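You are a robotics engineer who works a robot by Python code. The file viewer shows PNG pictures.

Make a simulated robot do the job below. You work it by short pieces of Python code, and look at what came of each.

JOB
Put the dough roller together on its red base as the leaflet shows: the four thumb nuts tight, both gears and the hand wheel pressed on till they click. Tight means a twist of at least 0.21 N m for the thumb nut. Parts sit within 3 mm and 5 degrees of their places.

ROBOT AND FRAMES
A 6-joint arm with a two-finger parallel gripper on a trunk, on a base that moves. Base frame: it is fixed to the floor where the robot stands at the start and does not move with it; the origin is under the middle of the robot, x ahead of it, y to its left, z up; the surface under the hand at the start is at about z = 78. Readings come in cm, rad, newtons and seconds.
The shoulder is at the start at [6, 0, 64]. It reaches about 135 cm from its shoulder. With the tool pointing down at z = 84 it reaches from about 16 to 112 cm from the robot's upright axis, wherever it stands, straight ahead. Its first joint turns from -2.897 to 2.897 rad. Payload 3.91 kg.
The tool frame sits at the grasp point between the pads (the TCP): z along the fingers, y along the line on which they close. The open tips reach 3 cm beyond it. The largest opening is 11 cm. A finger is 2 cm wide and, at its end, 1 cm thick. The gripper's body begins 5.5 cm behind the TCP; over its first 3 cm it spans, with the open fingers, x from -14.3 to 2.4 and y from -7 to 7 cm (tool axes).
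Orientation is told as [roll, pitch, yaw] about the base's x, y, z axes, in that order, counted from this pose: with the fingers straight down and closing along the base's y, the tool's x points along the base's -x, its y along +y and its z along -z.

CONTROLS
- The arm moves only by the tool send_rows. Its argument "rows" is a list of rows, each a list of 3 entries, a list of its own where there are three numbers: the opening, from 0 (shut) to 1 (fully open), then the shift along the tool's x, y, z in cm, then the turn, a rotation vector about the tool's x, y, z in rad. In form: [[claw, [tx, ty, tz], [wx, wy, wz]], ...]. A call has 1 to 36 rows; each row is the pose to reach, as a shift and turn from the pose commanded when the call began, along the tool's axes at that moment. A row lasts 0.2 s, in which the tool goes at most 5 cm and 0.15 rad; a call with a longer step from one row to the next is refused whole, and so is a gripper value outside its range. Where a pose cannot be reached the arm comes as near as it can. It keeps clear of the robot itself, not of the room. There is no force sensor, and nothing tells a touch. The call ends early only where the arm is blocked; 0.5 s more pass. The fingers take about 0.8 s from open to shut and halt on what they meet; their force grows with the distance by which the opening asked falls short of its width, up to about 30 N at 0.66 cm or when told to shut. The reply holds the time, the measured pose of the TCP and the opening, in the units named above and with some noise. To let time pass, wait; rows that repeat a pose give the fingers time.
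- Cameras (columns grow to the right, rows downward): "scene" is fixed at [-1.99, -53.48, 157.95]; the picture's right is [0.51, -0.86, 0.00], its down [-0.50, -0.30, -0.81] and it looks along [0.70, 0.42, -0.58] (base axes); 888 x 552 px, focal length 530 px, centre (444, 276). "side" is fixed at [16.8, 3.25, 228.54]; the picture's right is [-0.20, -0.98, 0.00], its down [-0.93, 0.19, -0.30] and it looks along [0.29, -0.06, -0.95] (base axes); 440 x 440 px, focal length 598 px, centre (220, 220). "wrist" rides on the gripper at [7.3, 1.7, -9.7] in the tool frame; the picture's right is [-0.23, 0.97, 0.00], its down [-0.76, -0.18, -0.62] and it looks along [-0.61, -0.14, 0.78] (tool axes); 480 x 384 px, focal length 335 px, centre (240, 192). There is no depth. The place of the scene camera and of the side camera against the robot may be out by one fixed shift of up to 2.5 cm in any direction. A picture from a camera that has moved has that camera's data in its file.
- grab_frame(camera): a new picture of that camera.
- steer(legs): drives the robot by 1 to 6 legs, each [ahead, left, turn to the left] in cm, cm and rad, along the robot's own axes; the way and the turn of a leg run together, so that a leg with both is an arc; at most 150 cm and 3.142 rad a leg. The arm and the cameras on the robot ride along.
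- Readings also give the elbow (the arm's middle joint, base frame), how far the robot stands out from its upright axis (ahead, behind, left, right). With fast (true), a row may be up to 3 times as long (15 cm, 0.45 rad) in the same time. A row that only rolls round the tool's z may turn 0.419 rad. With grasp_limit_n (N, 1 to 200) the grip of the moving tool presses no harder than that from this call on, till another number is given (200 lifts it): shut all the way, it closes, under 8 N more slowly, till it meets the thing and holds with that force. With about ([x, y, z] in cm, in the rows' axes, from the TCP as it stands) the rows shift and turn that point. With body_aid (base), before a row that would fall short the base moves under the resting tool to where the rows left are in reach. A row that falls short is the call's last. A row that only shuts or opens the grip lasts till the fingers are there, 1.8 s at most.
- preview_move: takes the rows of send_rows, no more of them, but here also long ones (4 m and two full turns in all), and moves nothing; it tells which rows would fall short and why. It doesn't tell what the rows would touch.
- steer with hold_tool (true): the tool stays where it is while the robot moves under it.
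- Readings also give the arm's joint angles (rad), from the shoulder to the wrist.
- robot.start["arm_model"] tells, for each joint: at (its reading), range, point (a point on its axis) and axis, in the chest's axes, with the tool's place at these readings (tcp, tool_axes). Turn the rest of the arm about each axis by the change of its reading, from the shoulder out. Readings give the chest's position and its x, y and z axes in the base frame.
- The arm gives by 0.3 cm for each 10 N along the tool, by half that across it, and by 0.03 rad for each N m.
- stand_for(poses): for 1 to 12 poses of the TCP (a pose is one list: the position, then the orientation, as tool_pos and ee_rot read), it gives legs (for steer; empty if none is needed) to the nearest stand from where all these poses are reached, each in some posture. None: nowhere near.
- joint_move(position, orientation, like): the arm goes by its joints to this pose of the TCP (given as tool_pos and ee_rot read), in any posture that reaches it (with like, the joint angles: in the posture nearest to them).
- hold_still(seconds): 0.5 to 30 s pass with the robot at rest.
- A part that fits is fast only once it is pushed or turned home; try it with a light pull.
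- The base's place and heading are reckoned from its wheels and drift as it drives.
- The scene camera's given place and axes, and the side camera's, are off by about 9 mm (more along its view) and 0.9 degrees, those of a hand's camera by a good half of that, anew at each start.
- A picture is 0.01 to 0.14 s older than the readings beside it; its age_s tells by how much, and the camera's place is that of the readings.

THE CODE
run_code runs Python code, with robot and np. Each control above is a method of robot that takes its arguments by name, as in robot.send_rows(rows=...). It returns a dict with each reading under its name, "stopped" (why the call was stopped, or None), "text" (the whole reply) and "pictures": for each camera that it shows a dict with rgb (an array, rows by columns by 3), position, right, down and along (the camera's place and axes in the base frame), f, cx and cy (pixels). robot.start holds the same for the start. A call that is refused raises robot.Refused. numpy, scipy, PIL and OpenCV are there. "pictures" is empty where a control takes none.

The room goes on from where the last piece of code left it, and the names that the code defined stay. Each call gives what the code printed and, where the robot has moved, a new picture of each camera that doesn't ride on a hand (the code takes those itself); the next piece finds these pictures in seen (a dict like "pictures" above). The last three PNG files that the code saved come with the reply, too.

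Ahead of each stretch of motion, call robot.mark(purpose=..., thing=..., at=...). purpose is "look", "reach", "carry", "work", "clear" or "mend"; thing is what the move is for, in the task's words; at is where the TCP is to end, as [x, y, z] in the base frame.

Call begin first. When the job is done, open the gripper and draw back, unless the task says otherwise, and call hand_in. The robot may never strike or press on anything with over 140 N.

Request:
begin()

```text
The code runs in /workdir/runs/start0.
clock: 0.0
tool_pos: [47.78, -27.32, 111.47]
ee_rot: [0.0, 0.001, 0.001]
opening: 11.02
joint angles: [0.579, -0.152, 0.0, 1.644, 0.0, 1.648, -0.579]
elbow: [2.06, 2.54, 123.36]
robot x, y, heading: [-0.12, 0.06, 0.007]
stands out: [62.4, 30.5, 30.5, 34.3]
chest position: [6.06, -0.03, 64.03]
chest axes: [[1.0, 0.0, -0.002], [0.0, 1.0, 0.0007], [0.002, -0.0007, 1.0]]
at 0 s; pictures: scene, side
```

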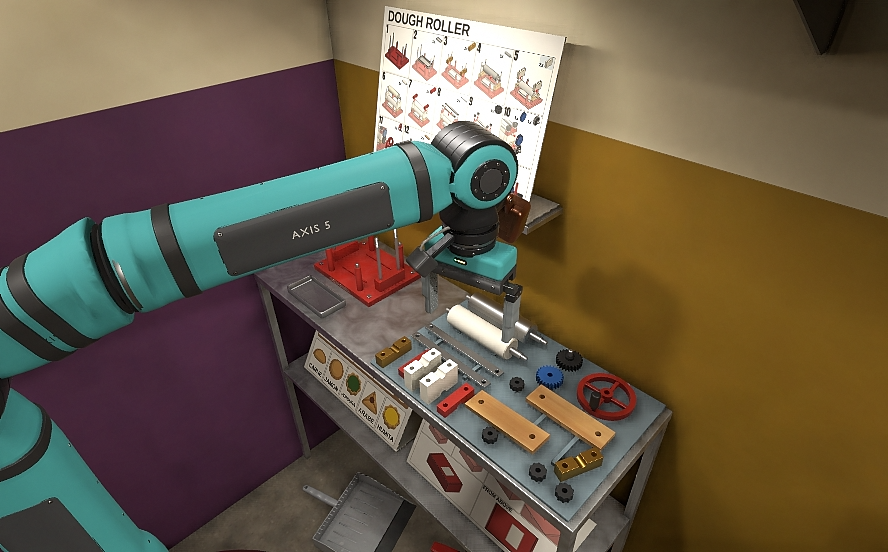

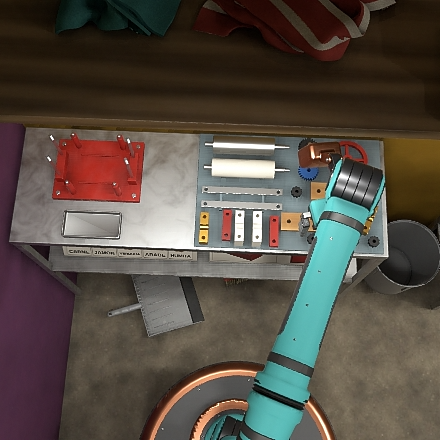

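```python
from PIL import Image
import numpy as np, json
print(robot.start.keys())
for k,v in robot.start.items():
    if k not in('pictures',): print(k, v)
P=robot.start['pictures']
for c in P: print(c,{k:v for k,v in P[c].items() if k!='rgb'})
w=robot.grab_frame(camera='wrist')
print(w.keys()); print(w['text'])
W=w['pictures']['wrist']
print({k:v for k,v in W.items() if k!='rgb'})
Image.fromarray(W['rgb']).resize((960,768),Image.LANCZOS).save('w.png')
Image.fromarray(P['scene']['rgb']).crop((360,0,580,220)).resize((1320,1320),Image.LANCZOS).save('a.png')
Image.fromarray(P['scene']['rgb']).crop((270,200,690,552)).resize((1260,1056),Image.LANCZOS).save('b.png')
```

```text
dict_keys(['stopped', 'text', 'clock', 'tool_pos', 'ee_rot', 'opening', 'joint angles', 'elbow', 'robot x, y, heading', 'stands out', 'chest position', 'chest axes', 'pictures', 'arm_model'])
stopped None
text clock: 0.0
tool_pos: [47.78, -27.32, 111.47]
ee_rot: [0.0, 0.001, 0.001]
opening: 11.02
joint angles: [0.579, -0.152, 0.0, 1.644, 0.0, 1.648, -0.579]
elbow: [2.06, 2.54, 123.36]
robot x, y, heading: [-0.12, 0.06, 0.007]
stands out: [62.4, 30.5, 30.5, 34.3]
chest position: [6.06, -0.03, 64.03]
chest axes: [[1.0, 0.0, -0.002], [0.0, 1.0, 0.0007], [0.002, -0.0007, 1.0]]
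clock 0.0
tool_pos [47.78, -27.32, 111.47]
ee_rot [0.0, 0.001, 0.001]
opening 11.02
joint angles [0.579, -0.152, 0.0, 1.644, 0.0, 1.648, -0.579]
elbow [2.06, 2.54, 123.36]
robot x, y, heading [-0.12, 0.06, 0.007]
stands out [62.4, 30.5, 30.5, 34.3]
chest position [6.06, -0.03, 64.03]
chest axes [[1.0, 0.0, -0.002], [0.0, 1.0, 0.0007], [0.002, -0.0007, 1.0]]
arm_model {'at': [0.57893, -0.15237, 0.0, 1.64497, 0.00017, 1.64811, -0.5791], 'range': [[-2.86234, 2.86234], [-1.46608, 2.05949], [0.0, 0.0], [0.03491, 2.56563], [-2.86234, 2.86234], [-2.00713, 2.00713], [-3.00197, 3.00197]], 'point': [[-0.1, 0.04, -14.94], [-0.13, 0.05, 0.06], [-2.43, 1.54, 17.64], [-3.96, 2.51, 59.35], [10.34, -6.84, 65.37], [41.38, -27.13, 68.35], [41.4, -27.14, 61.35]], 'axis': [[0.002, -0.0007, -1.0], [0.5471, 0.8371, 0.0005], [0.0, 0.0, 0.0], [0.5471, 0.8371, 0.0005], [0.8343, -0.5454, 0.0803], [0.5471, 0.8371, 0.0007], [0.0029, -0.001, -1.0]], 'slides': [False, False, False, False, False, False, False], 'tcp': [41.44, -27.15, 47.85], 'tool_axes': [[-1.0, -0.0002, -0.0029], [-0.0002, 1.0, -0.001], [0.0029, -0.001, -1.0]]}
scene {'position': array([ -1.99, -53.48, 157.95]), 'right': array([ 0.5143, -0.8576,  0.    ]), 'down': array([-0.4983, -0.2988, -0.8139]), 'along': array([ 0.698 ,  0.4186, -0.581 ]), 'f': 530.1, 'cx': 444.0, 'cy': 276.0, 'age_s': 0.103}
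wrist {'position': array([ 40.66, -25.45, 121.25]), 'right': array([ 2.292e-01,  9.734e-01, -4.000e-04]), 'down': array([ 0.7616, -0.1791,  0.6229]), 'along': array([ 0.6063, -0.1431, -0.7823]), 'f': 334.8, 'cx': 240.0, 'cy': 192.0, 'age_s': 0.046}
side {'position': array([ 16.8 ,   3.25, 228.54]), 'right': array([-0.2032, -0.9791,  0.    ]), 'down': array([-0.9349,  0.194 , -0.2972]), 'along': array([ 0.291 , -0.0604, -0.9548]), 'f': 598.0, 'cx': 220.0, 'cy': 220.0, 'age_s': 0.061}
dict_keys(['stopped', 'text', 'taken', 'pictures'])
taken
{'position': array([ 40.66, -25.45, 121.25]), 'right': array([ 2.292e-01,  9.734e-01, -4.000e-04]), 'down': array([ 0.7616, -0.1791,  0.6229]), 'along': array([ 0.6063, -0.1431, -0.7823]), 'f': 334.8, 'cx': 240.0, 'cy': 192.0, 'age_s': 0.046}
at 0 s; pictures: w.png, a.png, b.png
```

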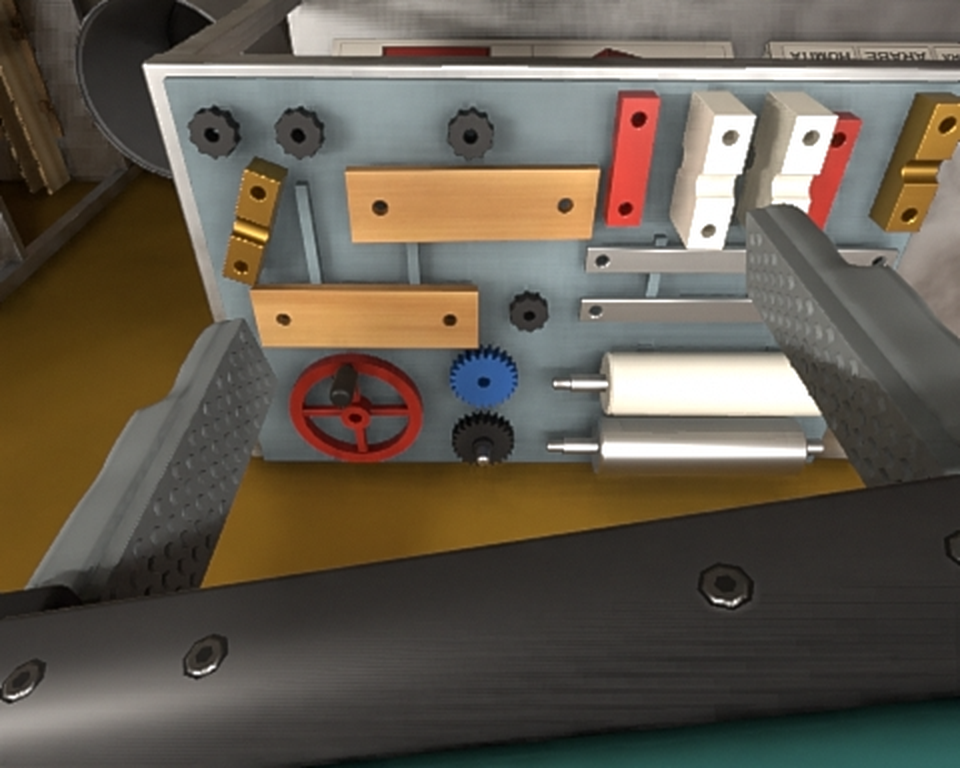

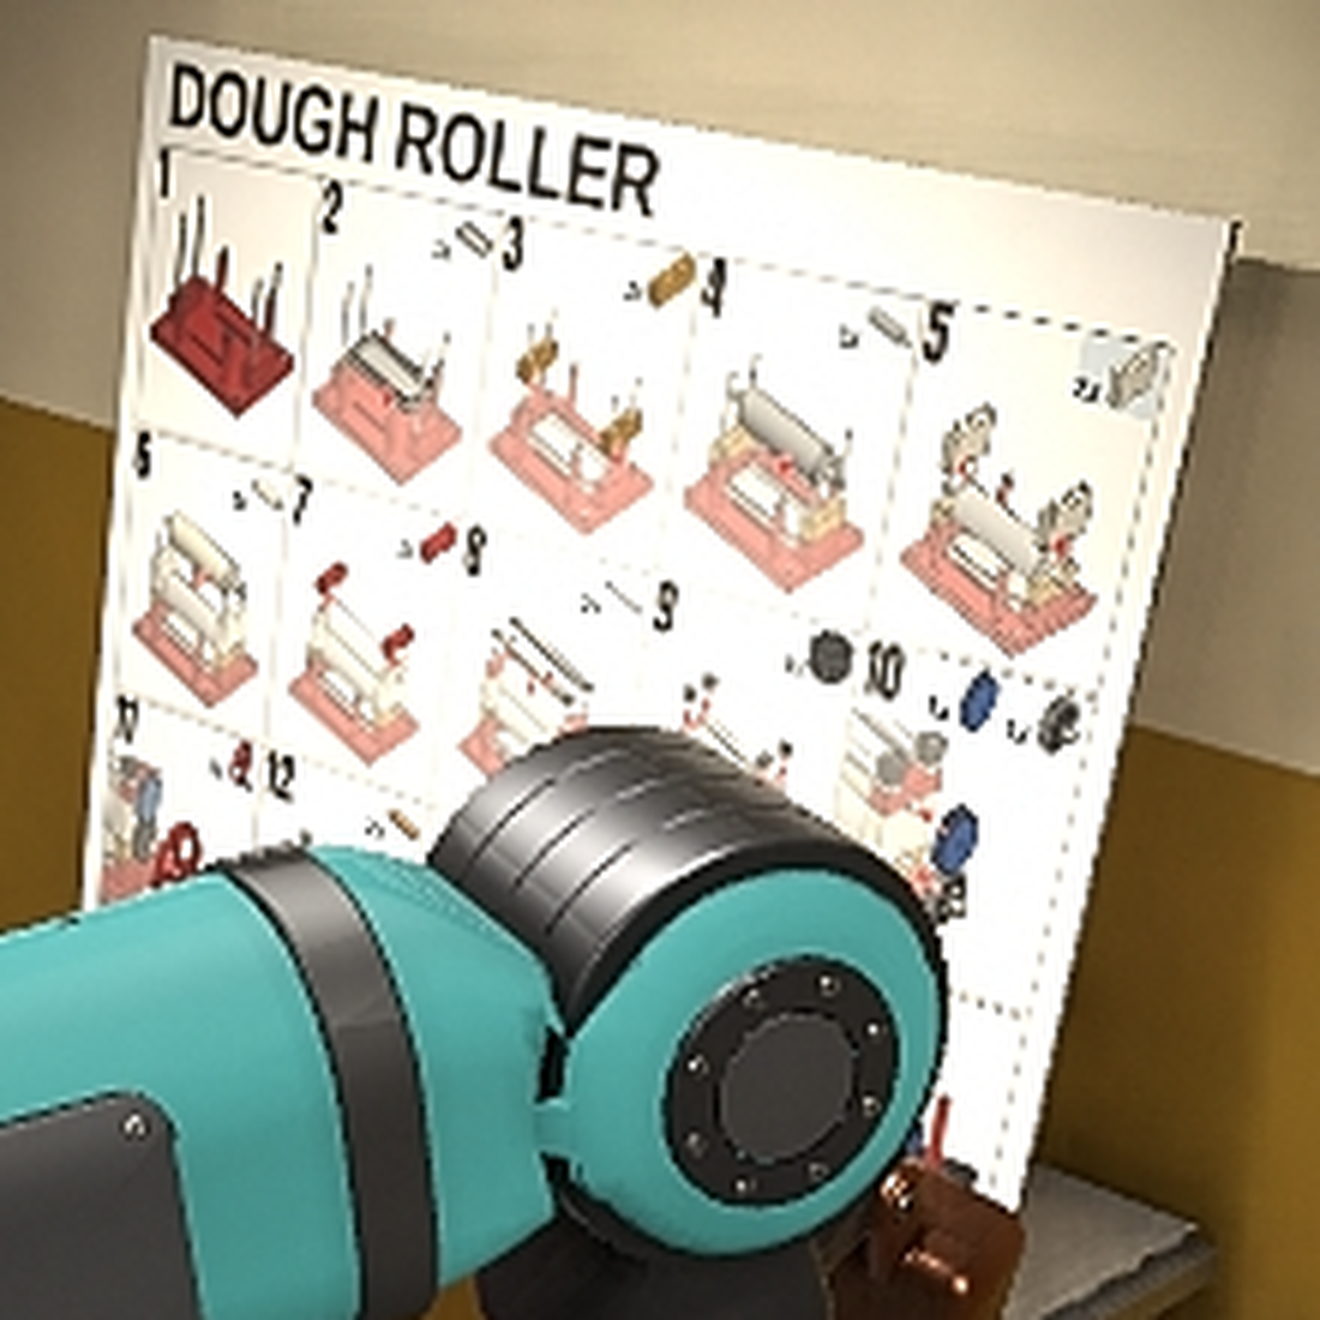

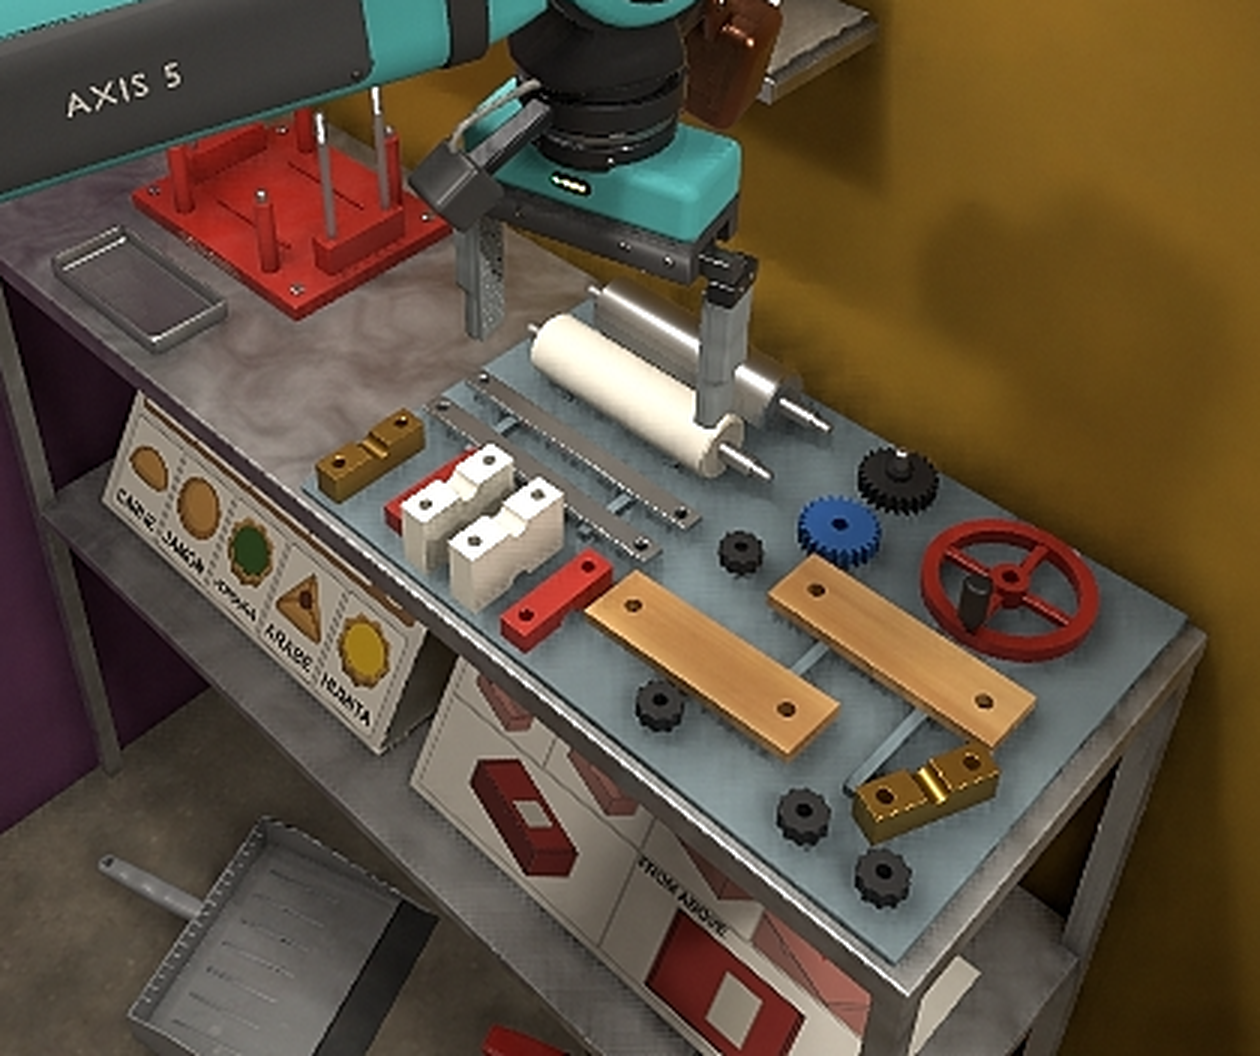

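```python
import cv2, time
from scipy.spatial.transform import Rotation as Rot
def grab(c,n=1):
    ims=[];p=None
    for i in range(n):
        p=robot.grab_frame(camera=c)['pictures'][c]; ims.append(p['rgb'].astype(np.float32))
    p=dict(p); p['rgb']=np.clip(np.mean(ims,0)+.5,0,255).astype(np.uint8); return p
def ray(p,u,v):
    d=np.array(p['along'])+np.array(p['right'])*(u-p['cx'])/p['f']+np.array(p['down'])*(v-p['cy'])/p['f']
    return np.array(p['position'],float),d/np.linalg.norm(d)
def hit(p,u,v,z):
    o,d=ray(p,u,v); return o+d*(z-o[2])/d[2]
def proj(p,X):
    X=np.asarray(X,float)-np.array(p['position']); 
    z=X@np.array(p['along'])
    return np.stack([p['cx']+p['f']*(X@np.array(p['right']))/z, p['cy']+p['f']*(X@np.array(p['down']))/z],-1)
def tri(obs):
    A=np.zeros((3,3));b=np.zeros(3)
    for p,u,v in obs:
        o,d=ray(p,u,v);M=np.eye(3)-np.outer(d,d);A+=M;b+=M@o
    X=np.linalg.solve(A,b)
    return X,[np.round(proj(p,X)-[u,v],2) for p,u,v in obs]
from PIL import ImageDraw
def crop(p,box,s,name,grid=0,pts=None):
    rgb=p['rgb'] if isinstance(p,dict) else p
    x0,y0,x1,y1=box
    im=Image.fromarray(rgb).crop(box).resize((int((x1-x0)*s),int((y1-y0)*s)),Image.BICUBIC)
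    d=ImageDraw.Draw(im)
    if grid:
        for x in range((x0//grid+1)*grid,x1,grid):
            d.line([((x-x0)*s,0),((x-x0)*s,8)],fill=(0,255,0)); d.text(((x-x0)*s+2,8),str(x),fill=(0,255,0))
        for y in range((y0//grid+1)*grid,y1,grid):
            d.line([(0,(y-y0)*s),(8,(y-y0)*s)],fill=(0,255,0)); d.text((10,(y-y0)*s-4),str(y),fill=(0,255,0))
    if pts is not None:
        for q in pts:
            a,b=(q[0]-x0)*s,(q[1]-y0)*s
            d.line([(a-5,b),(a+5,b)],fill=(0,255,0)); d.line([(a,b-5),(a,b+5)],fill=(0,255,0))
    im.save(name); return im
S0=grab('scene',8); D0=grab('side',8); W0=grab('wrist',8)
crop(D0,(0,110,220,270),6,'a.png',20)
crop(D0,(190,110,410,270),6,'b.png',20)
crop(S0,(290,200,450,330),8,'c.png',20)
```

```text
at 0 s; pictures: a.png, b.png, c.png
```

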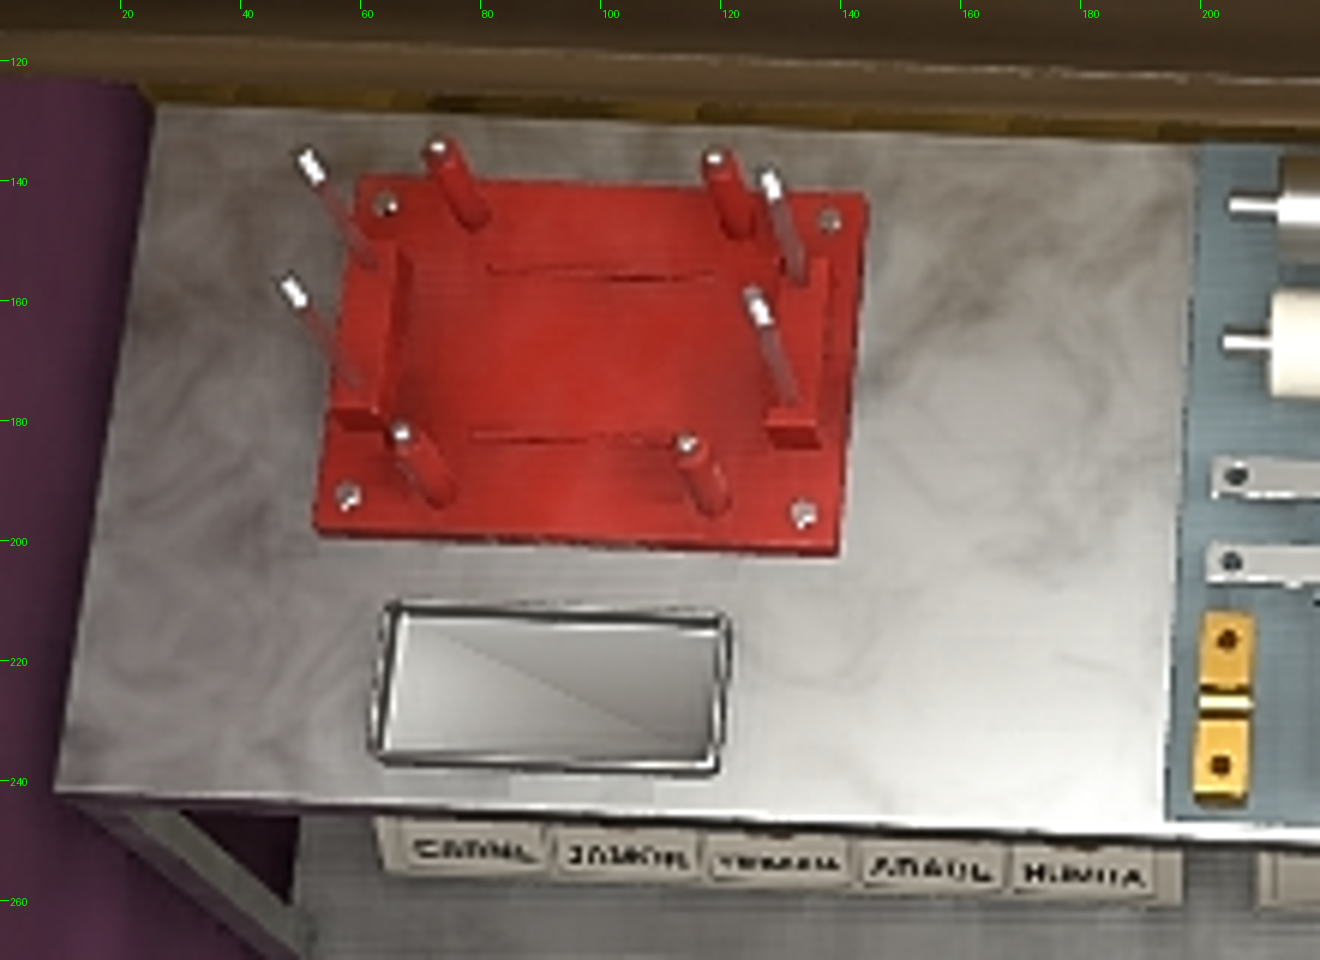

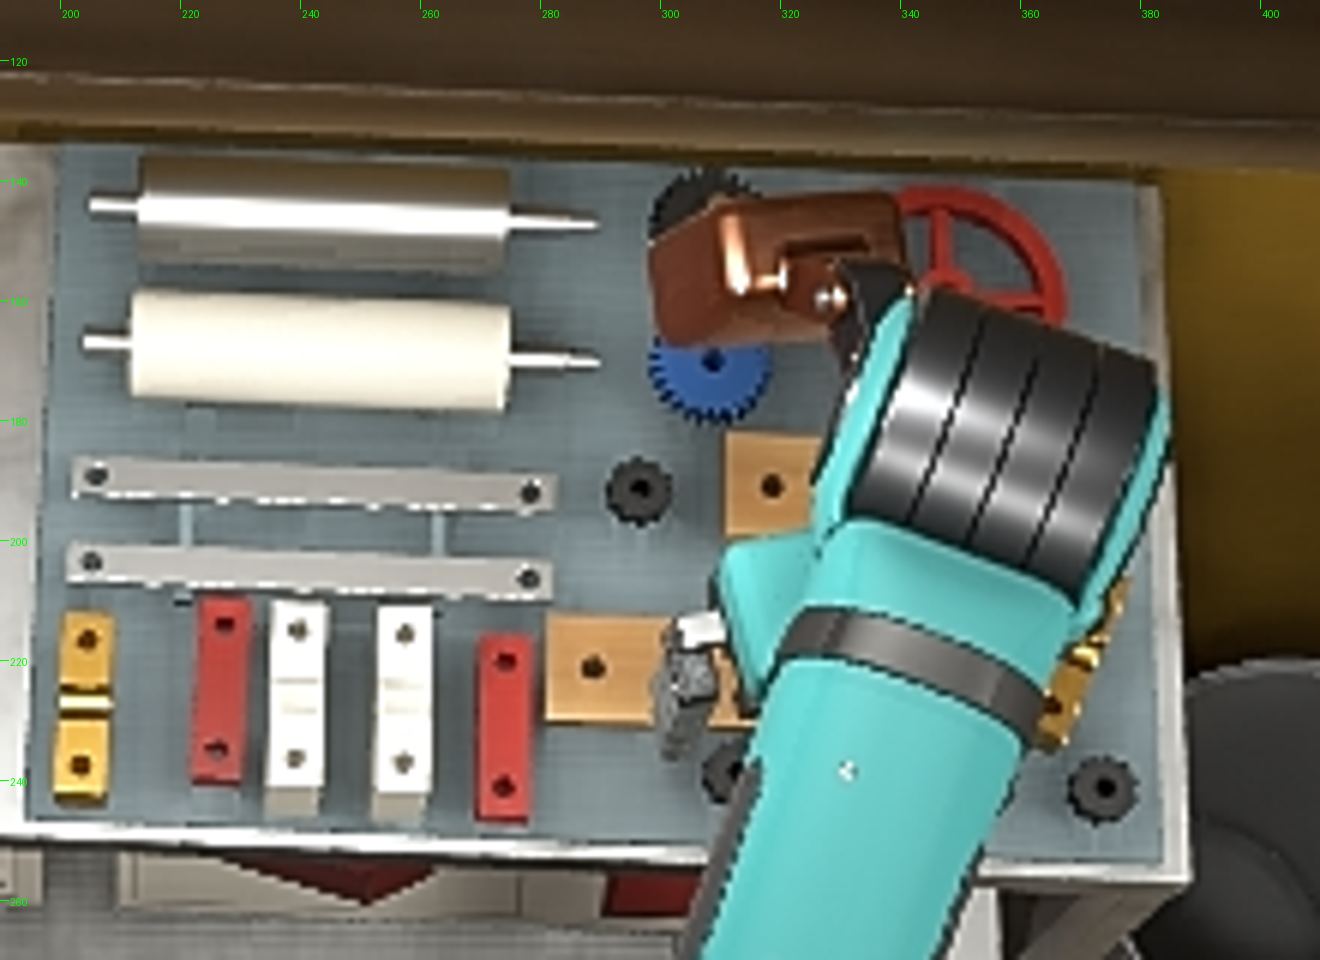

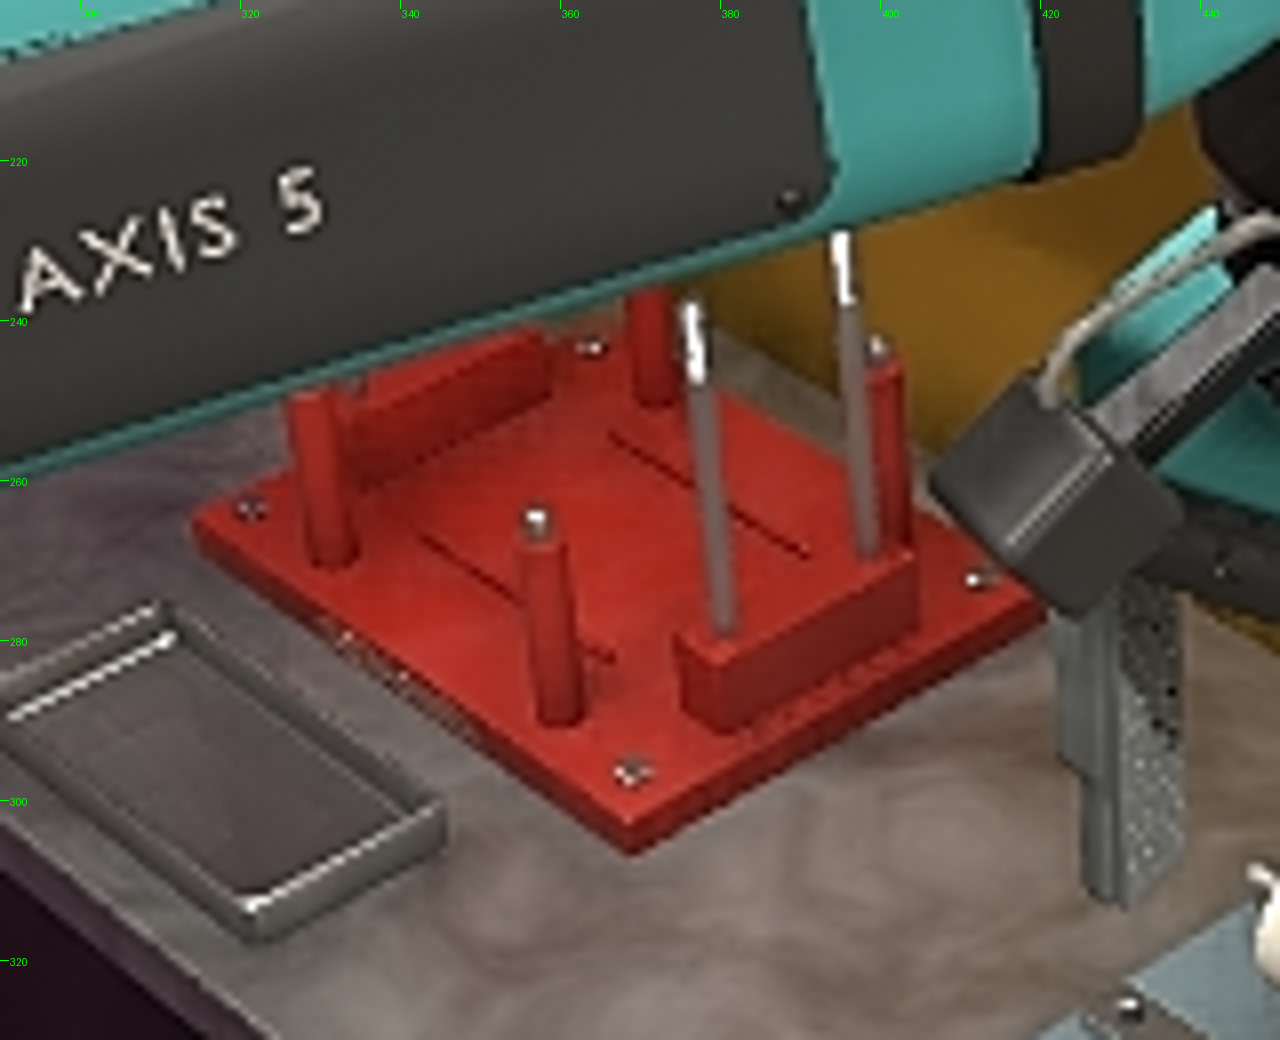

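```python
def T(a,b): 
    X,r=tri([(S0,*a),(D0,*b)]); return np.round(X,2),r
print('screw NR',T((369,296.5),(134,195.5)))
print('screw NL',T((321.3,263.5),(58,192.5)))
print('screw FL',T((363.7,243.3),(64.3,144)))
print('screw FR',T((412,272.3),(138.3,146.5)))
print('peg NR top',T((357,264.5),(114.3,183.7)))
print('stud NR top',T((376.2,237.5),(125.3,158.5)))
print('stud NR bot',T((380.5,279),(131.7,177)))
print('stud FR bot',T((398.5,269.5),(133,156.5)))
for n,(u,v) in dict(tNL=(9,242),tFL=(25.5,127),tNR=(388.5,256.5),tFR=(383.5,141)).items(): print(n,hit(D0,u,v,78).round(1))
for n,(u,v) in dict(tNR=(572,531),tFR=(672,412)).items(): print(n,hit(S0,u,v,78).round(1))
for n,(u,v) in dict(tNR=(72,31),).items(): print(n,hit(W0,u,v,78).round(1))
for uv in [(385,6),(566,36),(530,198),(374,150),(562,207),(521,235)]:
    o,d=ray(S0,*uv); print(uv,[ (o+d*(x-o[0])/d[0]).round(1) for x in (75,80,85,90)])
crop(S0,(370,0,580,240),6,'a.png',20)
Image.fromarray(D0['rgb']).resize((1320,1320),Image.BICUBIC).save('b.png')
```

```text
screw NR (array([74.12, 14.11, 80.03]), [array([-3.75,  1.66]), array([ 1.58, -3.33])])
screw NL (array([79.18, 33.7 , 79.78]), [array([-3.61,  1.52]), array([ 1.55, -3.47])])
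screw FL (array([92.68, 30.23, 79.88]), [array([-3.31,  1.41]), array([ 1.63, -3.26])])
screw FR (array([87.6 , 10.68, 80.25]), [array([-3.27,  1.44]), array([ 1.6 , -2.95])])
peg NR top (array([75.51, 17.95, 87.16]), [array([-3.65,  1.58]), array([ 1.59, -3.33])])
stud NR top (array([78.29, 13.59, 94.56]), [array([-3.32,  1.44]), array([ 1.56, -3.03])])
stud NR bot (array([78.3 , 13.61, 82.77]), [array([-3.89,  1.7 ]), array([ 1.75, -3.48])])
stud FR bot (array([84.03, 12.34, 82.6 ]), [array([-3.76,  1.64]), array([ 1.8, -3.4])])
tNL [68.  48.8 78. ]
tFL [100.1  41.   78. ]
tNR [ 44.1 -46.9  78. ]
tFR [ 75.8 -54.9  78. ]
tNR [ 45.9 -47.9  78. ]
tFR [ 78.1 -56.2  78. ]
tNR [ 45.7 -47.3  78. ]
(385, 6) [array([ 75. ,   3.9, 143.6]), array([ 80. ,   7.6, 142.7]), array([ 85. ,  11.3, 141.8]), array([ 90. ,  15. , 140.8])]
(566, 36) [array([ 75. , -27.1, 142.2]), array([ 80. , -25.4, 141.2]), array([ 85. , -23.7, 140.2]), array([ 90. , -22. , 139.2])]
(530, 198) [array([ 75. , -24.3, 116.4]), array([ 80. , -22.5, 113.7]), array([ 85. , -20.6, 111. ]), array([ 90. , -18.7, 108.3])]
(374, 150) [array([ 75. ,   8.5, 118.1]), array([ 80. ,  12.6, 115.5]), array([ 85. ,  16.6, 112.9]), array([ 90. ,  20.6, 110.3])]
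(562, 207) [array([ 75. , -30.1, 116.3]), array([ 80. , -28.6, 113.6]), array([ 85. , -27. , 110.8]), array([ 90. , -25.5, 108.1])]
(521, 235) [array([ 75. , -23.4, 108.8]), array([ 80. , -21.4, 105.6]), array([ 85. , -19.5, 102.4]), array([ 90. , -17.5,  99.2])]
at 0 s; pictures: a.png, b.png
```

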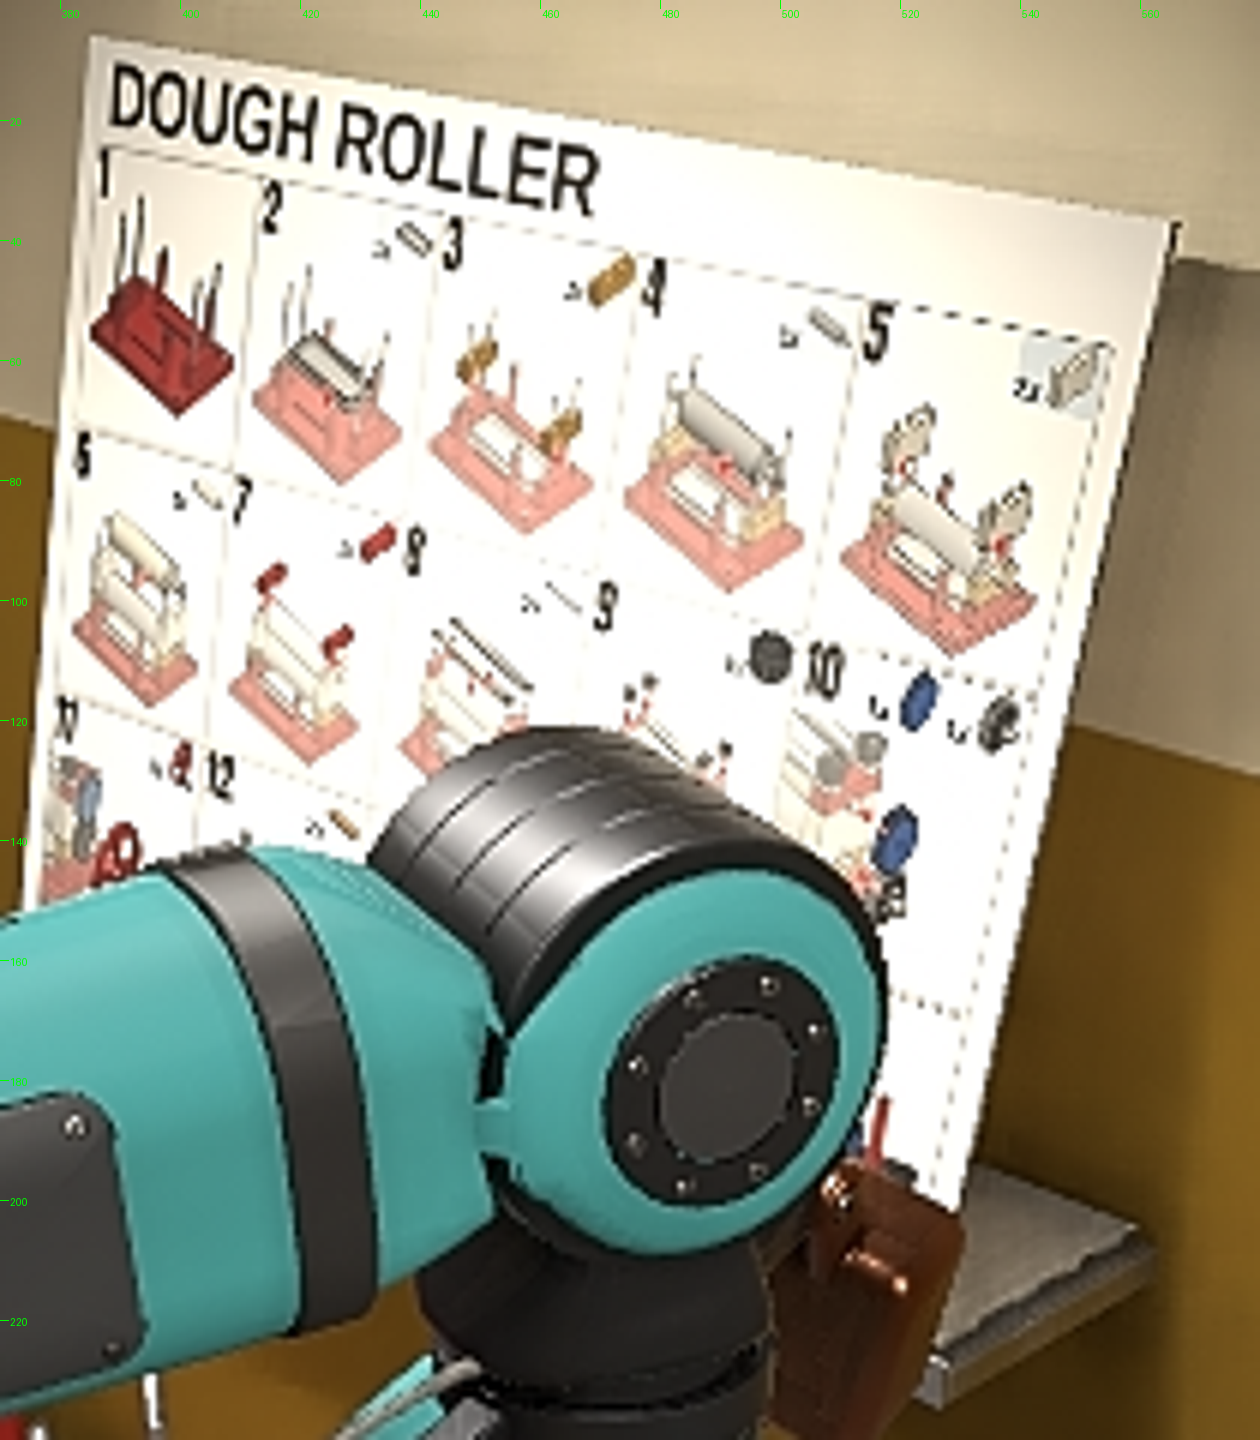

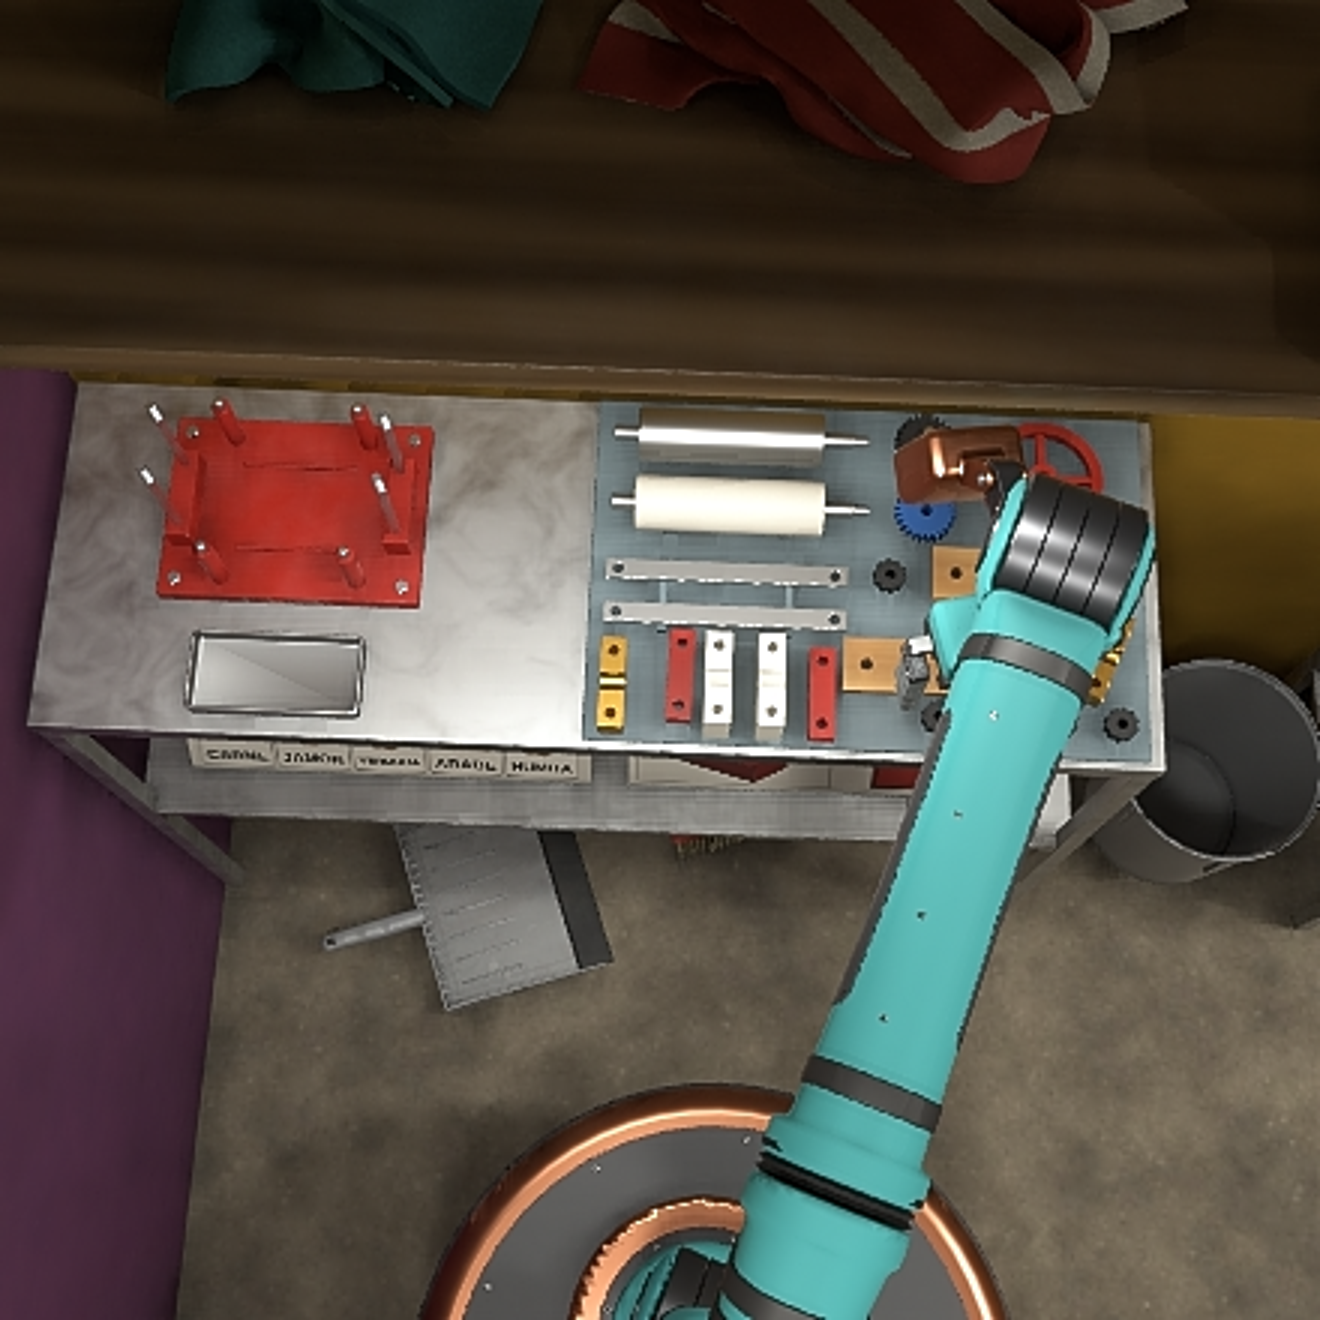

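```python
A=np.radians(-14.0)
def setA(a):
    global A,U,V,RT
    A=a;U=np.array([np.cos(A),np.sin(A),0]);V=np.array([-np.sin(A),np.cos(A),0]);RT=np.stack([U,V,[0,0,1]],1)
setA(A)
toT=lambda X: np.asarray(X)@RT
toB=lambda X: np.asarray(X)@RT.T
def hitT(p,u,v,ax,val):
    o,d=ray(p,u,v);o=toT(o);d=toT(d);return o+d*(val-o[ax])/d[ax]
for uv in [(825,55),(795,0),(860,0),(335,60),(345,155),(562,207),(534,196),(566,36),(385,6),(888,218),(548,121)]:
    print(uv,[hitT(S0,*uv,0,w).round(1) for w in (88,92,96)])
for uv in [(9,242),(25.5,127),(388.5,256.5),(383.5,141)]: print(hitT(D0,*uv,2,78).round(1))
print('floor-wall',[hitT(D0,*uv,2,0).round(1) for uv in [(58,439),(77,277),(385,221),(439,224)]])
print('floor-wall scene',[hitT(S0,*uv,2,0).round(1) for uv in [(165,548),(300,457),(640,540)]])
crop(S0,(400,110,560,350),5,'a.png',20)
crop(np.clip(S0['rgb'].astype(float)*1.8,0,255).astype(np.uint8),(560,0,888,552),2.4,'b.png',20)
crop(np.clip(W0['rgb'].astype(float)*1.5,0,255).astype(np.uint8),(0,0,480,384),2.8,'c.png',20)
```

```text
(825, 55) [array([ 88. , -37.8, 143.1]), array([ 92. , -37. , 142.4]), array([ 96. , -36.3, 141.6])]
(795, 0) [array([ 88. , -32.8, 148.3]), array([ 92. , -31.8, 147.8]), array([ 96. , -30.7, 147.3])]
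(860, 0) [array([ 88. , -39. , 148.9]), array([ 92. , -38.3, 148.5]), array([ 96. , -37.6, 148. ])]
(335, 60) [array([ 88. ,  61.9, 125.9]), array([ 92. ,  67.8, 124.2]), array([ 96. ,  73.7, 122.5])]
(345, 155) [array([ 88. ,  62.3, 101.4]), array([92. , 68.2, 98.4]), array([96. , 74.2, 95.5])]
(562, 207) [array([ 88. ,  -6.3, 111.5]), array([ 92. ,  -3.9, 109. ]), array([ 96. ,  -1.5, 106.6])]
(534, 196) [array([8.800e+01, 1.000e-01, 1.114e+02]), array([ 92. ,   2.8, 109. ]), array([ 96. ,   5.6, 106.6])]
(566, 36) [array([ 88. ,  -2.6, 140.3]), array([ 92. ,   0. , 139.3]), array([ 96. ,   2.6, 138.4])]
(385, 6) [array([ 88. ,  41.6, 139.8]), array([ 92. ,  46.5, 138.9]), array([ 96. ,  51.4, 137.9])]
(888, 218) [array([ 88. , -50.6, 126.7]), array([ 92. , -50.6, 125.1]), array([ 96. , -50.5, 123.5])]
(548, 121) [array([ 88. ,  -1.1, 126.3]), array([ 92. ,   1.6, 124.7]), array([ 96. ,   4.3, 123. ])]
[54.2 63.8 78. ]
[87.2 64.  78. ]
[ 54.2 -34.9  78. ]
[ 86.9 -34.9  78. ]
floor-wall [array([ 1.9, 64.9,  0. ]), array([61.2, 64.7,  0. ]), array([ 88.8, -55.9,   0. ]), array([ 88.4, -77.4,   0. ])]
floor-wall scene [array([ 9.9, 64.2,  0. ]), array([55.8, 63. ,  0. ]), array([112.3, -34.9,   0. ])]
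at 0 s; pictures: a.png, b.png, c.png
```

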